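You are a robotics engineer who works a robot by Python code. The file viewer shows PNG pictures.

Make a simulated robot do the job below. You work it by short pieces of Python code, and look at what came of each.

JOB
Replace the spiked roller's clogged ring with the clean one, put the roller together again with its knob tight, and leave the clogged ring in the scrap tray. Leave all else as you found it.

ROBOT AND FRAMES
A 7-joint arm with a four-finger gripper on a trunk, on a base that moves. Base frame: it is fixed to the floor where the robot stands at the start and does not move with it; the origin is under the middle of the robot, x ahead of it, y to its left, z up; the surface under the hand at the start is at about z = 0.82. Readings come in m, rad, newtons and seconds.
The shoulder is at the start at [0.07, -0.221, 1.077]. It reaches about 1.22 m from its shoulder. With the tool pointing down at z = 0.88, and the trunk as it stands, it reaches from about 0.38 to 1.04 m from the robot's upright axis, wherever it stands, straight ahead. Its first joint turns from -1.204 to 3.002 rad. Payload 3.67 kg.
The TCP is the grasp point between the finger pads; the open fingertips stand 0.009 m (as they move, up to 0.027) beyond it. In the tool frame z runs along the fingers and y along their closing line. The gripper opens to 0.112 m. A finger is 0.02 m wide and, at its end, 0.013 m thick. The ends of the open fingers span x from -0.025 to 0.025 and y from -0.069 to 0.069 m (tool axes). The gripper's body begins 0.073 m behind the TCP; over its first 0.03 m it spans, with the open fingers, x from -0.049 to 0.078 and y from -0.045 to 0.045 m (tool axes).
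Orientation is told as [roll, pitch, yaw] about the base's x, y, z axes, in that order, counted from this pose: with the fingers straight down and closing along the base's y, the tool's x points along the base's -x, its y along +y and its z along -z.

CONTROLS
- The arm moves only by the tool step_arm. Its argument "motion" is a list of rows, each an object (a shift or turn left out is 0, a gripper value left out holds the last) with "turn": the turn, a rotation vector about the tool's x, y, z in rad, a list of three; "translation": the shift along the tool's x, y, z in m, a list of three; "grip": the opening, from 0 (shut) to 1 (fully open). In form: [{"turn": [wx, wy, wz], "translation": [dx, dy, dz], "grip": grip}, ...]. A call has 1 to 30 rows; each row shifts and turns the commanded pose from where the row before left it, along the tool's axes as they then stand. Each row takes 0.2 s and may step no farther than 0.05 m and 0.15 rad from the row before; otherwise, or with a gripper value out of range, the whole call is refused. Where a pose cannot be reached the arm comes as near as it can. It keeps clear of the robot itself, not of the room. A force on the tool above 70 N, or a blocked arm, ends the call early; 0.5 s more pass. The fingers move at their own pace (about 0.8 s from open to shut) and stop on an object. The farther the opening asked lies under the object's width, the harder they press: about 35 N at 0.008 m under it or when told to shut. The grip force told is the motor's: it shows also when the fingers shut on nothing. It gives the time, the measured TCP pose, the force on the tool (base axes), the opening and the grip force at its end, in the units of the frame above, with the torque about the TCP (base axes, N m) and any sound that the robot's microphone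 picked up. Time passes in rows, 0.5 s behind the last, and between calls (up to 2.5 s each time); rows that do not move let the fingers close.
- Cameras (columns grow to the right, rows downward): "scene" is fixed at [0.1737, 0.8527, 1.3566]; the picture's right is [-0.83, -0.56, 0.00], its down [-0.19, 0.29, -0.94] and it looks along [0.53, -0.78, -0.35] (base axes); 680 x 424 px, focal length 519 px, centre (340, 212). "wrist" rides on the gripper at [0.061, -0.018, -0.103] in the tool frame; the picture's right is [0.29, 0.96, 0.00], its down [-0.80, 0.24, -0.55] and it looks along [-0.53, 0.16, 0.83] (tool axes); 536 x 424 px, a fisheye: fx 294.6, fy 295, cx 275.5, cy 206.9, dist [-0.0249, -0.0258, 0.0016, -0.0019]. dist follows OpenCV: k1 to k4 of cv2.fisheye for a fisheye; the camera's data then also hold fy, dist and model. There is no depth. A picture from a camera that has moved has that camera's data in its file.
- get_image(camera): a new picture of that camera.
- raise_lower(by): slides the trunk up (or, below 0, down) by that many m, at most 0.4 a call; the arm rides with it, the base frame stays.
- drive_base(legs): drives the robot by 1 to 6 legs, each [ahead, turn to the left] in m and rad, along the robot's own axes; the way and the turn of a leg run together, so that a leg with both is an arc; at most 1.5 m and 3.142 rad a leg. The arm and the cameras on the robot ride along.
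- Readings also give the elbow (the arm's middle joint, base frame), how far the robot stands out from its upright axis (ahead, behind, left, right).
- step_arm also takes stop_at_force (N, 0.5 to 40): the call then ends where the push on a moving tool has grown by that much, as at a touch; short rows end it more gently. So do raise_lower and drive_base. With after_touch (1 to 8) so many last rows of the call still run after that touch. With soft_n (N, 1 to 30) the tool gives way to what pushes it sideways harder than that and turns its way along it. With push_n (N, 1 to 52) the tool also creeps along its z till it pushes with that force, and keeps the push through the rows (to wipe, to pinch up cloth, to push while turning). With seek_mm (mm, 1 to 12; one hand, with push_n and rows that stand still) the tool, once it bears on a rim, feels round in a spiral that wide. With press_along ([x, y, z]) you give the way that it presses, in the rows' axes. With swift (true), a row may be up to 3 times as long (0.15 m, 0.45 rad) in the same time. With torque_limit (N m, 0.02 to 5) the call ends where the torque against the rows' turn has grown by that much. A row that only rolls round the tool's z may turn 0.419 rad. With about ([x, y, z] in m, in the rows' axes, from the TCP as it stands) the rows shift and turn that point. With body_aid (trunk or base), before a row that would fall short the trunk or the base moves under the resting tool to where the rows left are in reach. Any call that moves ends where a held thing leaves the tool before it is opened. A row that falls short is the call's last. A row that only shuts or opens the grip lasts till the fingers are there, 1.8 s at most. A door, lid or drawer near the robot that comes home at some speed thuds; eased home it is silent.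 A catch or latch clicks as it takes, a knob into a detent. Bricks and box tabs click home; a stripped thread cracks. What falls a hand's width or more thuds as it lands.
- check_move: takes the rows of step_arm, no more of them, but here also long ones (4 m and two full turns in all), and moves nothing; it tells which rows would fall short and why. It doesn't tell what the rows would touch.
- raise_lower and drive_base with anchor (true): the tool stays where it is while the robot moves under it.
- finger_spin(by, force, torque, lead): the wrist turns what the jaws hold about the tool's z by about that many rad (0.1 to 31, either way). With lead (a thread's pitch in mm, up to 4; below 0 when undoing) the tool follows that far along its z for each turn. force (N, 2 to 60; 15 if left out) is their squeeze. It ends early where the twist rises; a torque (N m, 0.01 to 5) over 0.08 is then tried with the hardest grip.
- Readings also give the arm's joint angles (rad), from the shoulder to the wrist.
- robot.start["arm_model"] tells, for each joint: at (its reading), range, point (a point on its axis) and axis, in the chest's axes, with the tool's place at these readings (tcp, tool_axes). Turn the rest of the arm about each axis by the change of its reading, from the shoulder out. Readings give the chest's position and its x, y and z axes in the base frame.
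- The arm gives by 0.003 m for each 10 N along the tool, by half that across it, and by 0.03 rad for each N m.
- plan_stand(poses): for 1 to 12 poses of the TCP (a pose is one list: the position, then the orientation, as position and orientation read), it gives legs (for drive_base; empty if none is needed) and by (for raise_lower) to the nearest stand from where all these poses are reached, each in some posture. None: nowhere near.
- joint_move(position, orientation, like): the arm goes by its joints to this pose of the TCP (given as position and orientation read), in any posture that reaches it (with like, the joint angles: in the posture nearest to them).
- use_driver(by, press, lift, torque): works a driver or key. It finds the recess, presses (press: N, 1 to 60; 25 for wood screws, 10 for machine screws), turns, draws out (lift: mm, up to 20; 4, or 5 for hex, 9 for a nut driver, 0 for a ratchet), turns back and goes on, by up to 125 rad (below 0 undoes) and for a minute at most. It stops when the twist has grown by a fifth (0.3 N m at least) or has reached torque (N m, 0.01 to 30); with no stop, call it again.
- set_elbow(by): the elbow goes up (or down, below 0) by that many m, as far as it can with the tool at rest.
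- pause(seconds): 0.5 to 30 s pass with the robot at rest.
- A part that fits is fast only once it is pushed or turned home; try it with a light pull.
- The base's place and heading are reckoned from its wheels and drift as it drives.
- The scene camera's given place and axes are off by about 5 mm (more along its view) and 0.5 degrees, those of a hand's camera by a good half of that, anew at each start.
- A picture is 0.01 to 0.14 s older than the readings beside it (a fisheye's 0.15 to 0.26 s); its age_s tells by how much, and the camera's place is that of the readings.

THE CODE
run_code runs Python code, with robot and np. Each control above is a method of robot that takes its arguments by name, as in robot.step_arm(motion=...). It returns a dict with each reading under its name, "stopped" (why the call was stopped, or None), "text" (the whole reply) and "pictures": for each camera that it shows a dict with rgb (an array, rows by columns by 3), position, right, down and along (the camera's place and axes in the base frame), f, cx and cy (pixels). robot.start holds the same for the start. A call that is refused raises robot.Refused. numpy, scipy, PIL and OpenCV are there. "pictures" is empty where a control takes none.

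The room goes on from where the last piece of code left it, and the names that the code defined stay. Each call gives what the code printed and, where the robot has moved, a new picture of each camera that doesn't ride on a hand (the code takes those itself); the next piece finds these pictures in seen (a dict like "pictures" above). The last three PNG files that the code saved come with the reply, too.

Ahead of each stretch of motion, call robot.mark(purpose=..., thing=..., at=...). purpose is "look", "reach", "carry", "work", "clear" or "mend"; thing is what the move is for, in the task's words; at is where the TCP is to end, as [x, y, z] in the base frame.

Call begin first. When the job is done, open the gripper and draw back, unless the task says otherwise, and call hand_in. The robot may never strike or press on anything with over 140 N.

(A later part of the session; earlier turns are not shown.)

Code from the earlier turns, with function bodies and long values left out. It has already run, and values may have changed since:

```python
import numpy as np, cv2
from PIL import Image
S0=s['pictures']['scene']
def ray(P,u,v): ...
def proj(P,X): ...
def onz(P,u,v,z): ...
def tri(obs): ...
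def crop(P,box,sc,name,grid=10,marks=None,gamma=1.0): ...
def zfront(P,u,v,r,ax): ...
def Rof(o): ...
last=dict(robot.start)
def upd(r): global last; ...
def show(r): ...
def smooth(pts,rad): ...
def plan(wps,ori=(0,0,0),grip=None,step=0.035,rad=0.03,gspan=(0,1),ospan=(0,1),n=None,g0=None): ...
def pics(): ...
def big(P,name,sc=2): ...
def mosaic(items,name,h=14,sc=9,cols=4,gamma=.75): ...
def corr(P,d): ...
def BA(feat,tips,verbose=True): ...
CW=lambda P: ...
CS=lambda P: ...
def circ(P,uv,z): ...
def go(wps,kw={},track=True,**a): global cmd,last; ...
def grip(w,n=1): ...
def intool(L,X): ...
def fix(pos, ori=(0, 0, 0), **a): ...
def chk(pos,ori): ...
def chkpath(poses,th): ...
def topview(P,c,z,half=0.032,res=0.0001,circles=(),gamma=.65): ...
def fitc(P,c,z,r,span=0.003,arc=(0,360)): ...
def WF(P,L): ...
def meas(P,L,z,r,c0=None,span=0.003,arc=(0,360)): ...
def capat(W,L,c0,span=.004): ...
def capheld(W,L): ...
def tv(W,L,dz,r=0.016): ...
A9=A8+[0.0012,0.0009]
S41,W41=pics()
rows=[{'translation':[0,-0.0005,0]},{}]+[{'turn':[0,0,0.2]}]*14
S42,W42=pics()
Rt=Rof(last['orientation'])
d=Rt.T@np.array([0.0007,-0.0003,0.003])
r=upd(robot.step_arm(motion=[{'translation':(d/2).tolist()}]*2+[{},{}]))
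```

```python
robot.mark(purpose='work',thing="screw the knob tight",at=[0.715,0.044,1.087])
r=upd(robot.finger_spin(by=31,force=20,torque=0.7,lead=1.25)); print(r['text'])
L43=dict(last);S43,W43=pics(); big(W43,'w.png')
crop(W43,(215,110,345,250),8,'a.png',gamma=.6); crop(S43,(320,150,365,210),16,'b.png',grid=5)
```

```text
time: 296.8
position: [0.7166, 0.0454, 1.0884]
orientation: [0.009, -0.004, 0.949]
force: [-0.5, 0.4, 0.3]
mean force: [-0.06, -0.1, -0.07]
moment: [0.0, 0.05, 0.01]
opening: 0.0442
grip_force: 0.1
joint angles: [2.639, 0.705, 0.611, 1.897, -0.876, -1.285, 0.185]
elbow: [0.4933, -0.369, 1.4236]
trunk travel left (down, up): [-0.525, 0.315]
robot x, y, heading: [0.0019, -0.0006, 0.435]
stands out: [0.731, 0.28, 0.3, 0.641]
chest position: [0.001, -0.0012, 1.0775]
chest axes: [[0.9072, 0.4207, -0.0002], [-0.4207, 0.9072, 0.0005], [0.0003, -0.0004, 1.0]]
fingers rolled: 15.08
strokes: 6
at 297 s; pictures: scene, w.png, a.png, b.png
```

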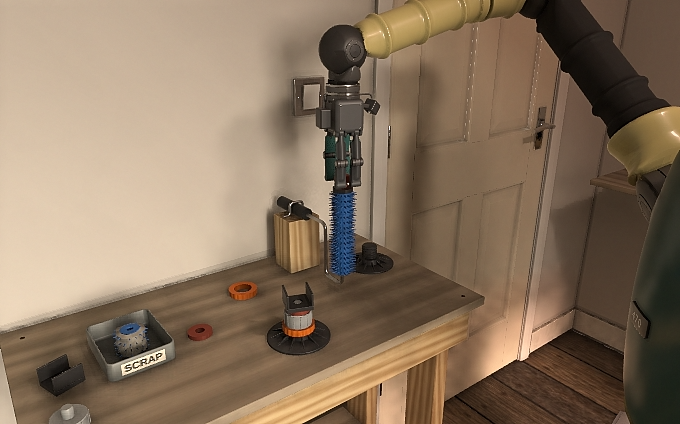

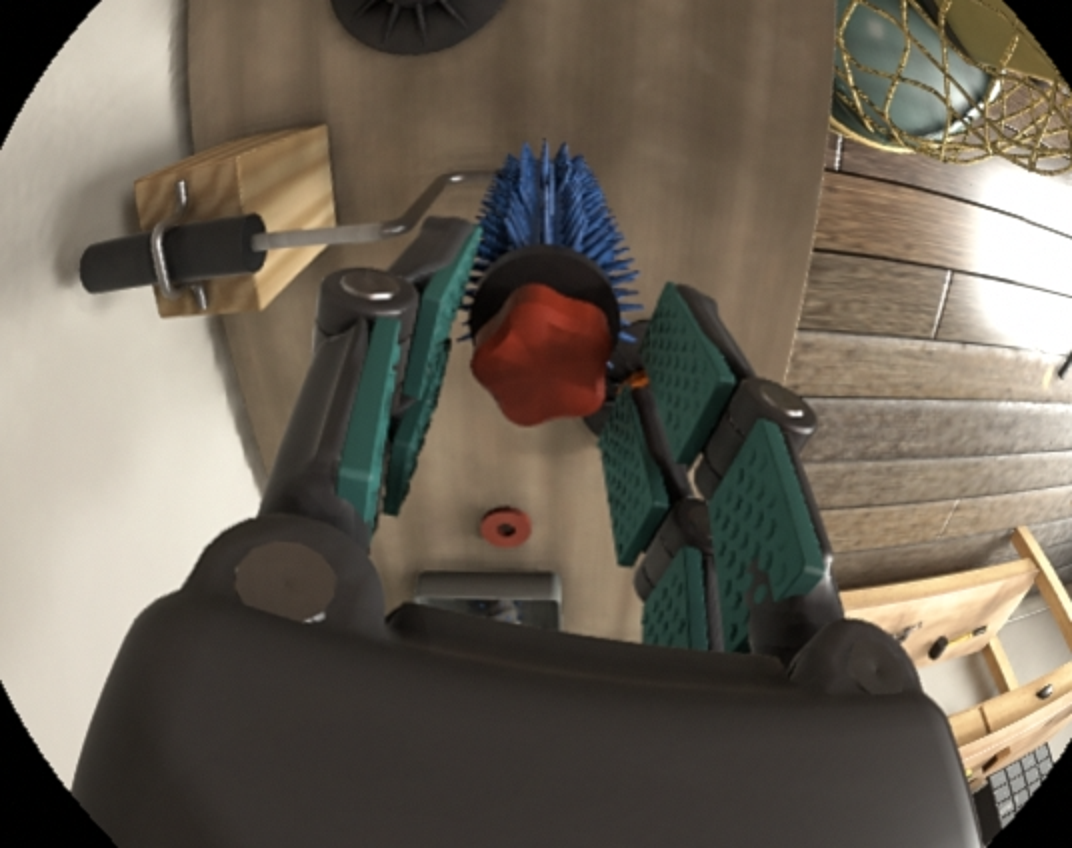

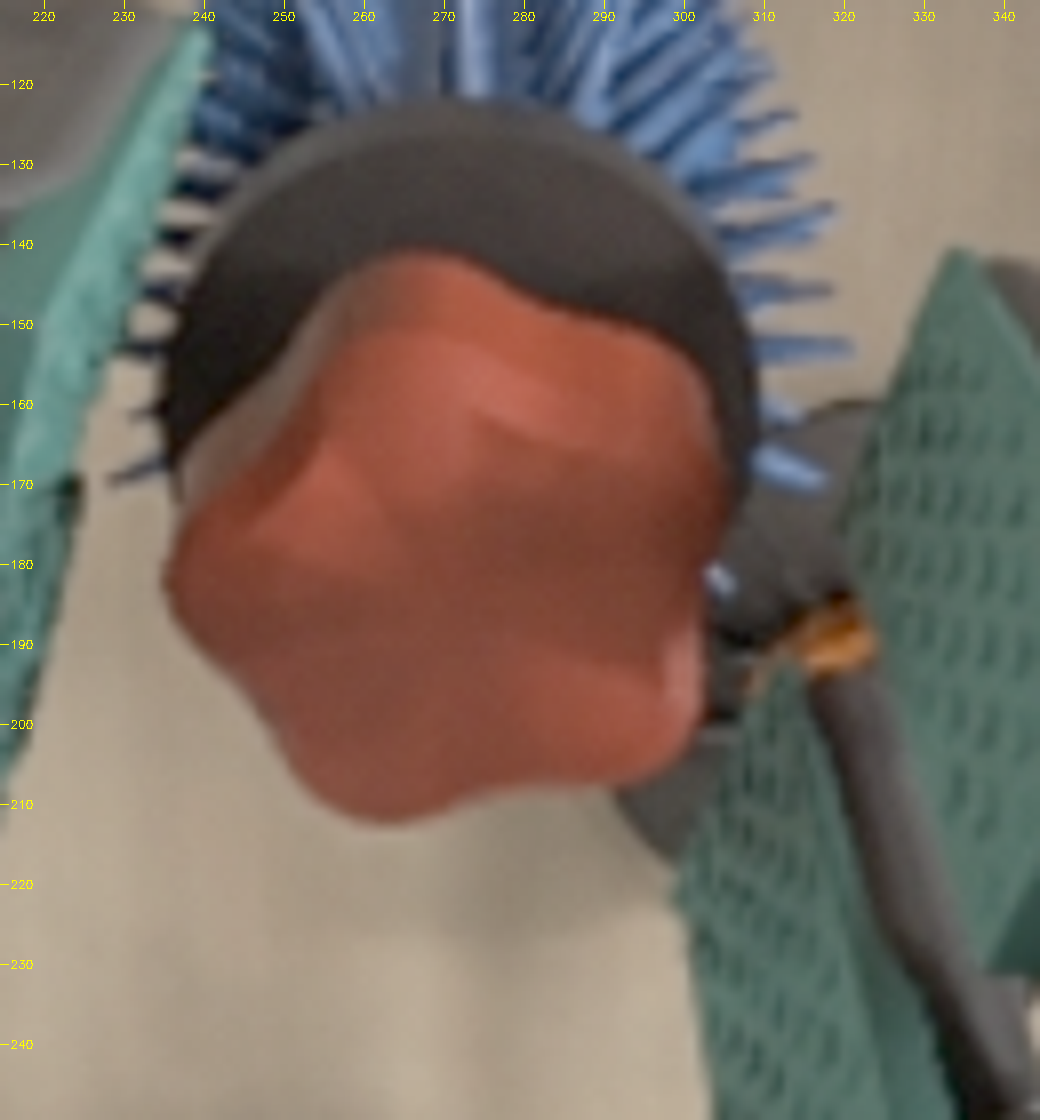

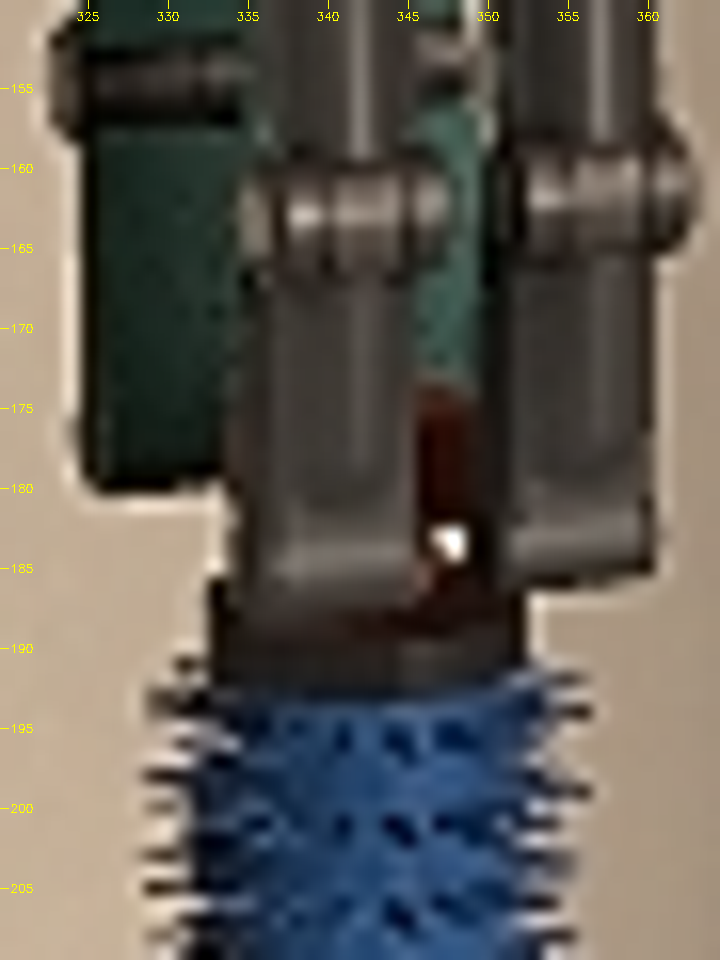

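```python
r=upd(robot.finger_spin(by=14,force=20,torque=0.7,lead=1.25)); print(r['text'])
L44=dict(last);S44,W44=pics(); big(W44,'w.png')
crop(W44,(215,110,345,250),8,'a.png',gamma=.6); crop(S44,(320,150,365,210),16,'b.png',grid=5)
```

```text
time: 333.9
position: [0.7153, 0.044, 1.0876]
orientation: [0.008, 0.016, 0.348]
force: [-0.4, -0.6, -1.0]
mean force: [0.11, 0.54, -0.32]
moment: [-0.02, 0.01, -0.01]
opening: 0.0442
grip_force: 0.1
joint angles: [2.754, 0.522, 0.375, 1.892, -0.663, -1.14, 0.611]
elbow: [0.4465, -0.3105, 1.4849]
trunk travel left (down, up): [-0.526, 0.314]
robot x, y, heading: [0.0019, -0.0006, 0.435]
stands out: [0.736, 0.28, 0.3, 0.563]
chest position: [0.001, -0.0012, 1.0777]
chest axes: [[0.9072, 0.4207, -0.0002], [-0.4207, 0.9072, 0.0004], [0.0003, -0.0003, 1.0]]
fingers rolled: 7.871
strokes: 5
stopped: the twist at the wrist rose to the torque asked for
at 334 s; pictures: scene, w.png, a.png, b.png
```

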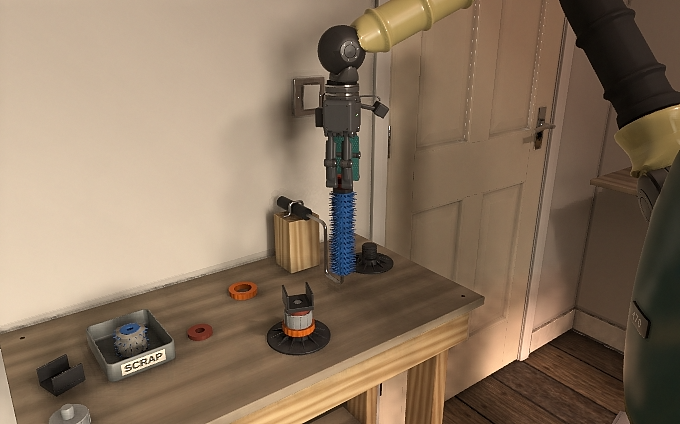

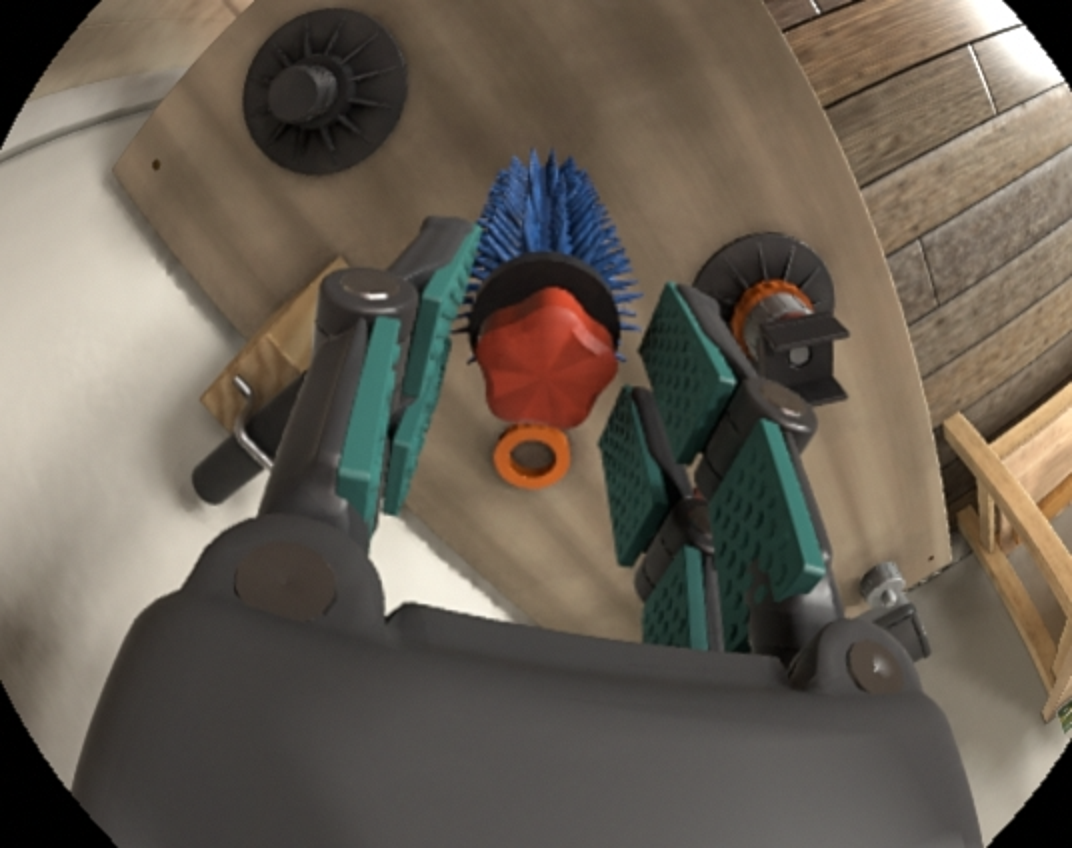

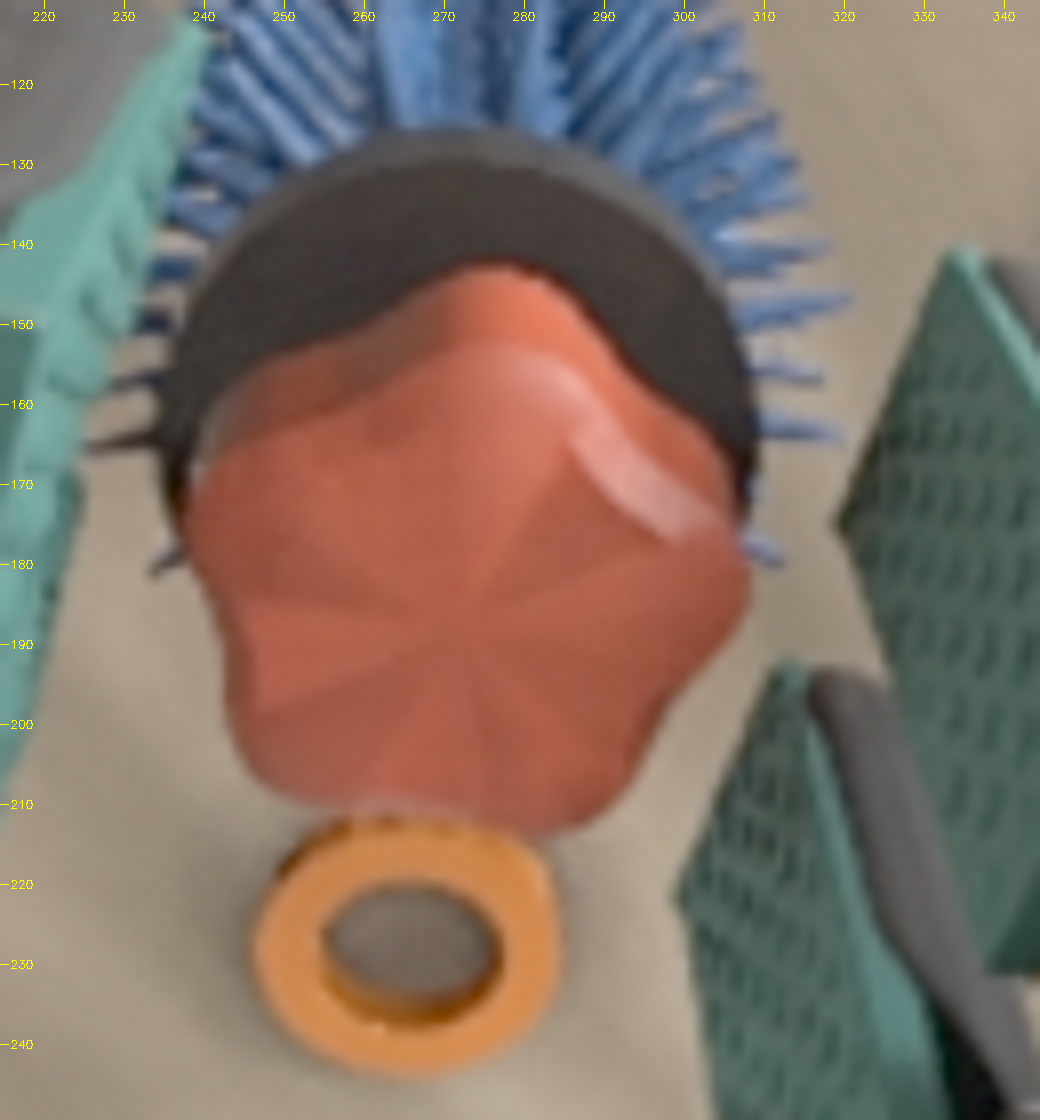

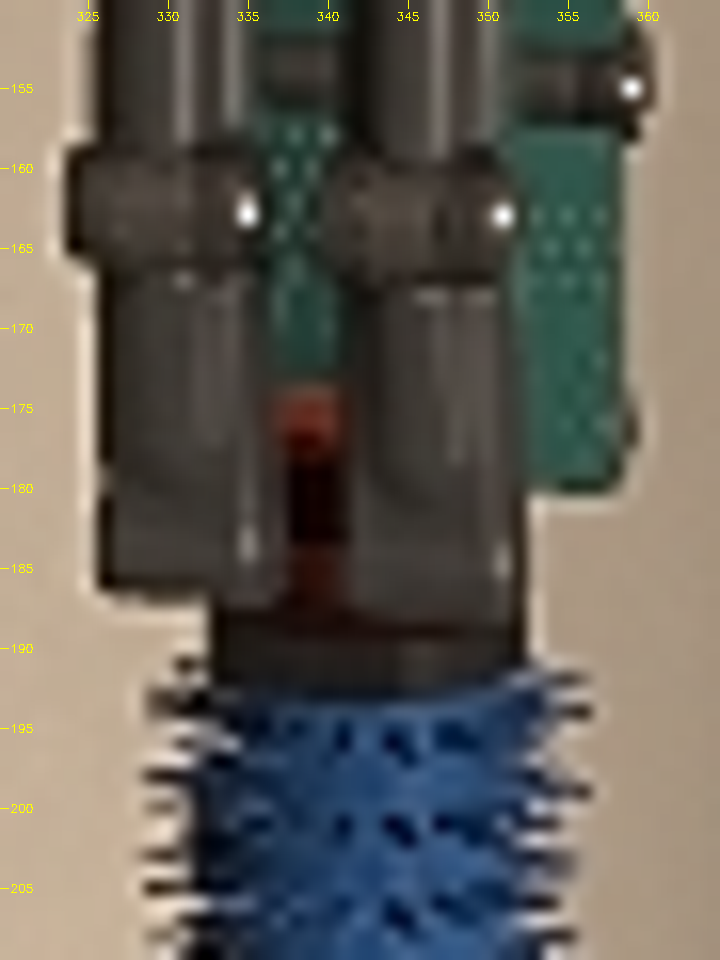

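```python
cmd=None; p=np.array(last['position'])
robot.mark(purpose='clear',thing="the roller's knob",at=[0.62,0.04,1.25])
go([[p[0],p[1],1.19],[0.62,0.04,1.25]],ori=(0,0,0.348),grip=0.112,gspan=(0.1,0.8),rad=0.05)
S45,W45=pics(); big(W45,'w.png')
def cr(S,box,sc): return np.array(Image.fromarray(S['rgb']).crop(box).resize(((box[2]-box[0])*sc,(box[3]-box[1])*sc),Image.BICUBIC))
Image.fromarray(np.hstack([cr(S0,(315,165,375,295),8),cr(S45,(315,165,375,295),8)])).save('a.png')
Image.fromarray(np.vstack([cr(S0,(0,180,500,424),2),cr(S45,(0,180,500,424),2)])).save('b.png')
```

```text
{'stopped': None, 'time': 335.9, 'position': [0.62, 0.0396, 1.2508], 'orientation': [0.007, 0.003, 0.347], 'force': [0.2, 0.2, -0.6], 'moment': [-0.01, 0.01, -0.01], 'opening': 0.1121, 'grip_force': 0.1}
["joints allow a turn about the tool's z of: [2.269, -4.189]"]
at 336 s; pictures: scene, w.png, a.png, b.png
```

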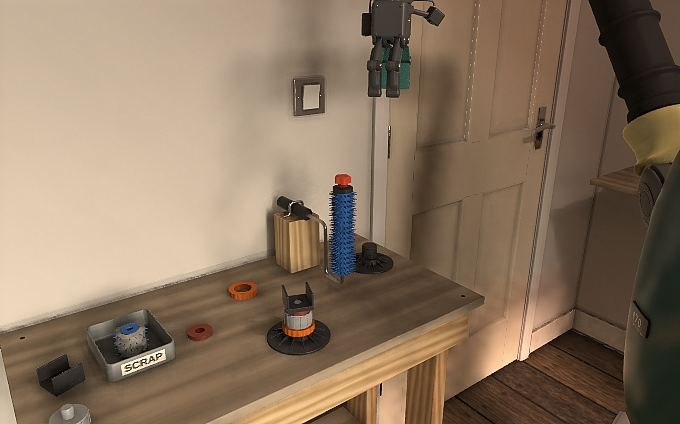

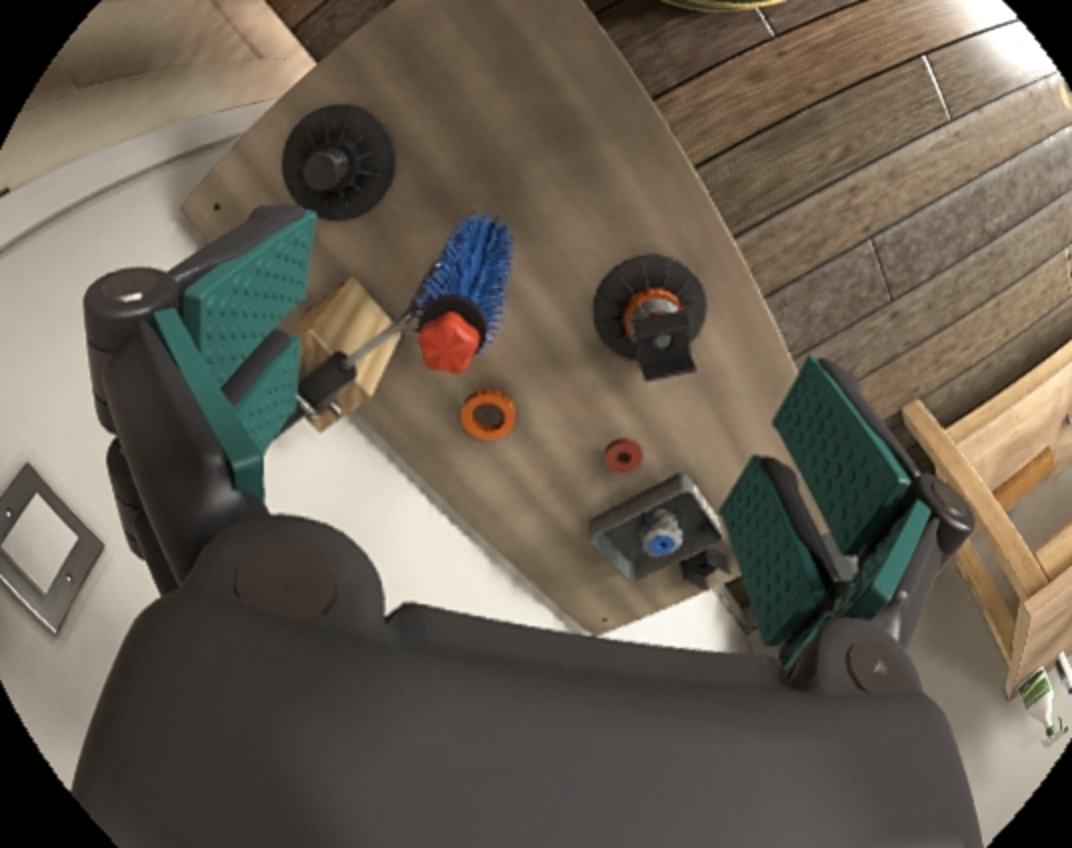

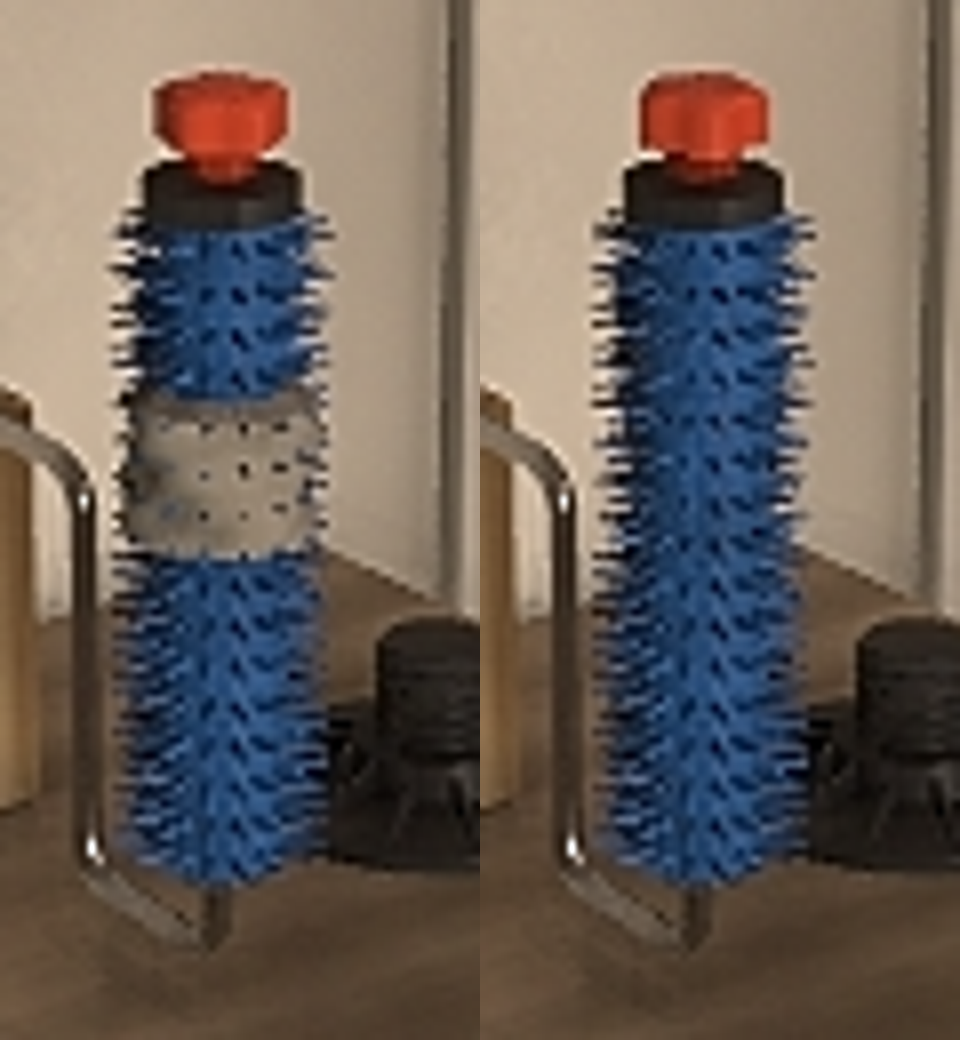

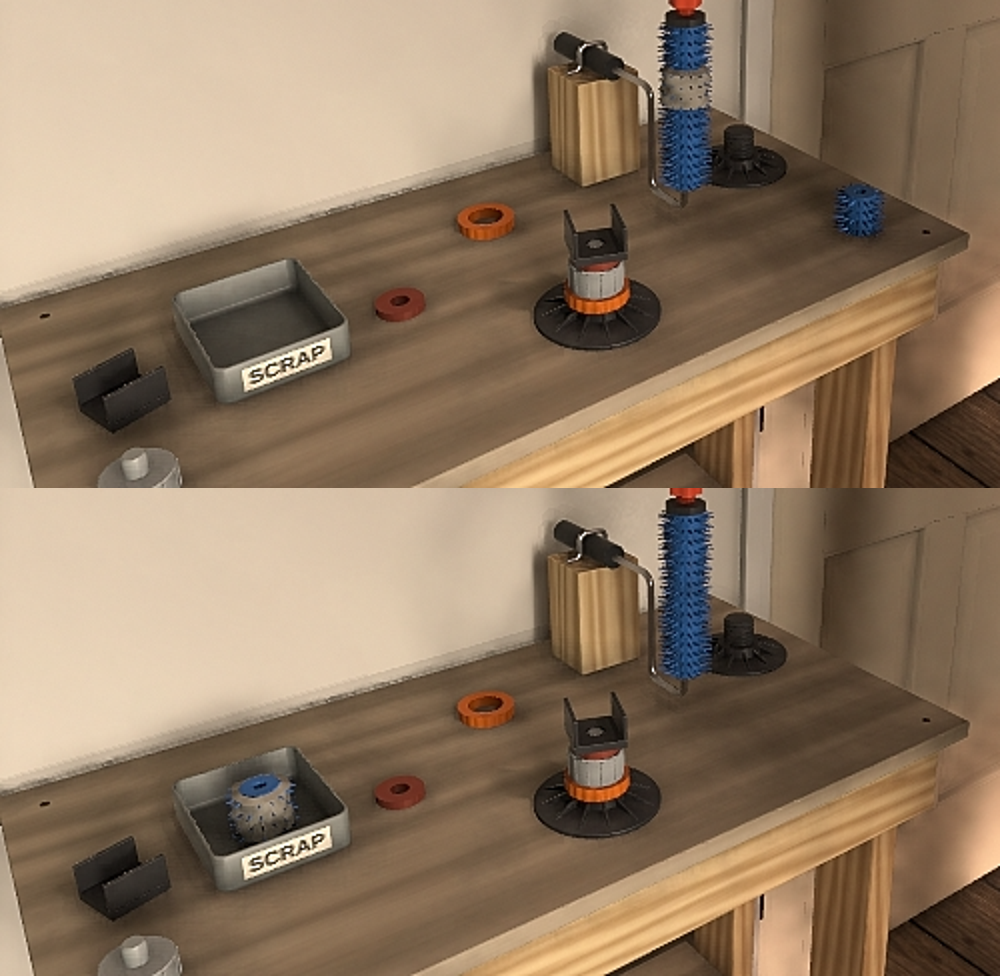

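Request:
hand_in()

```text
Handed in.
```

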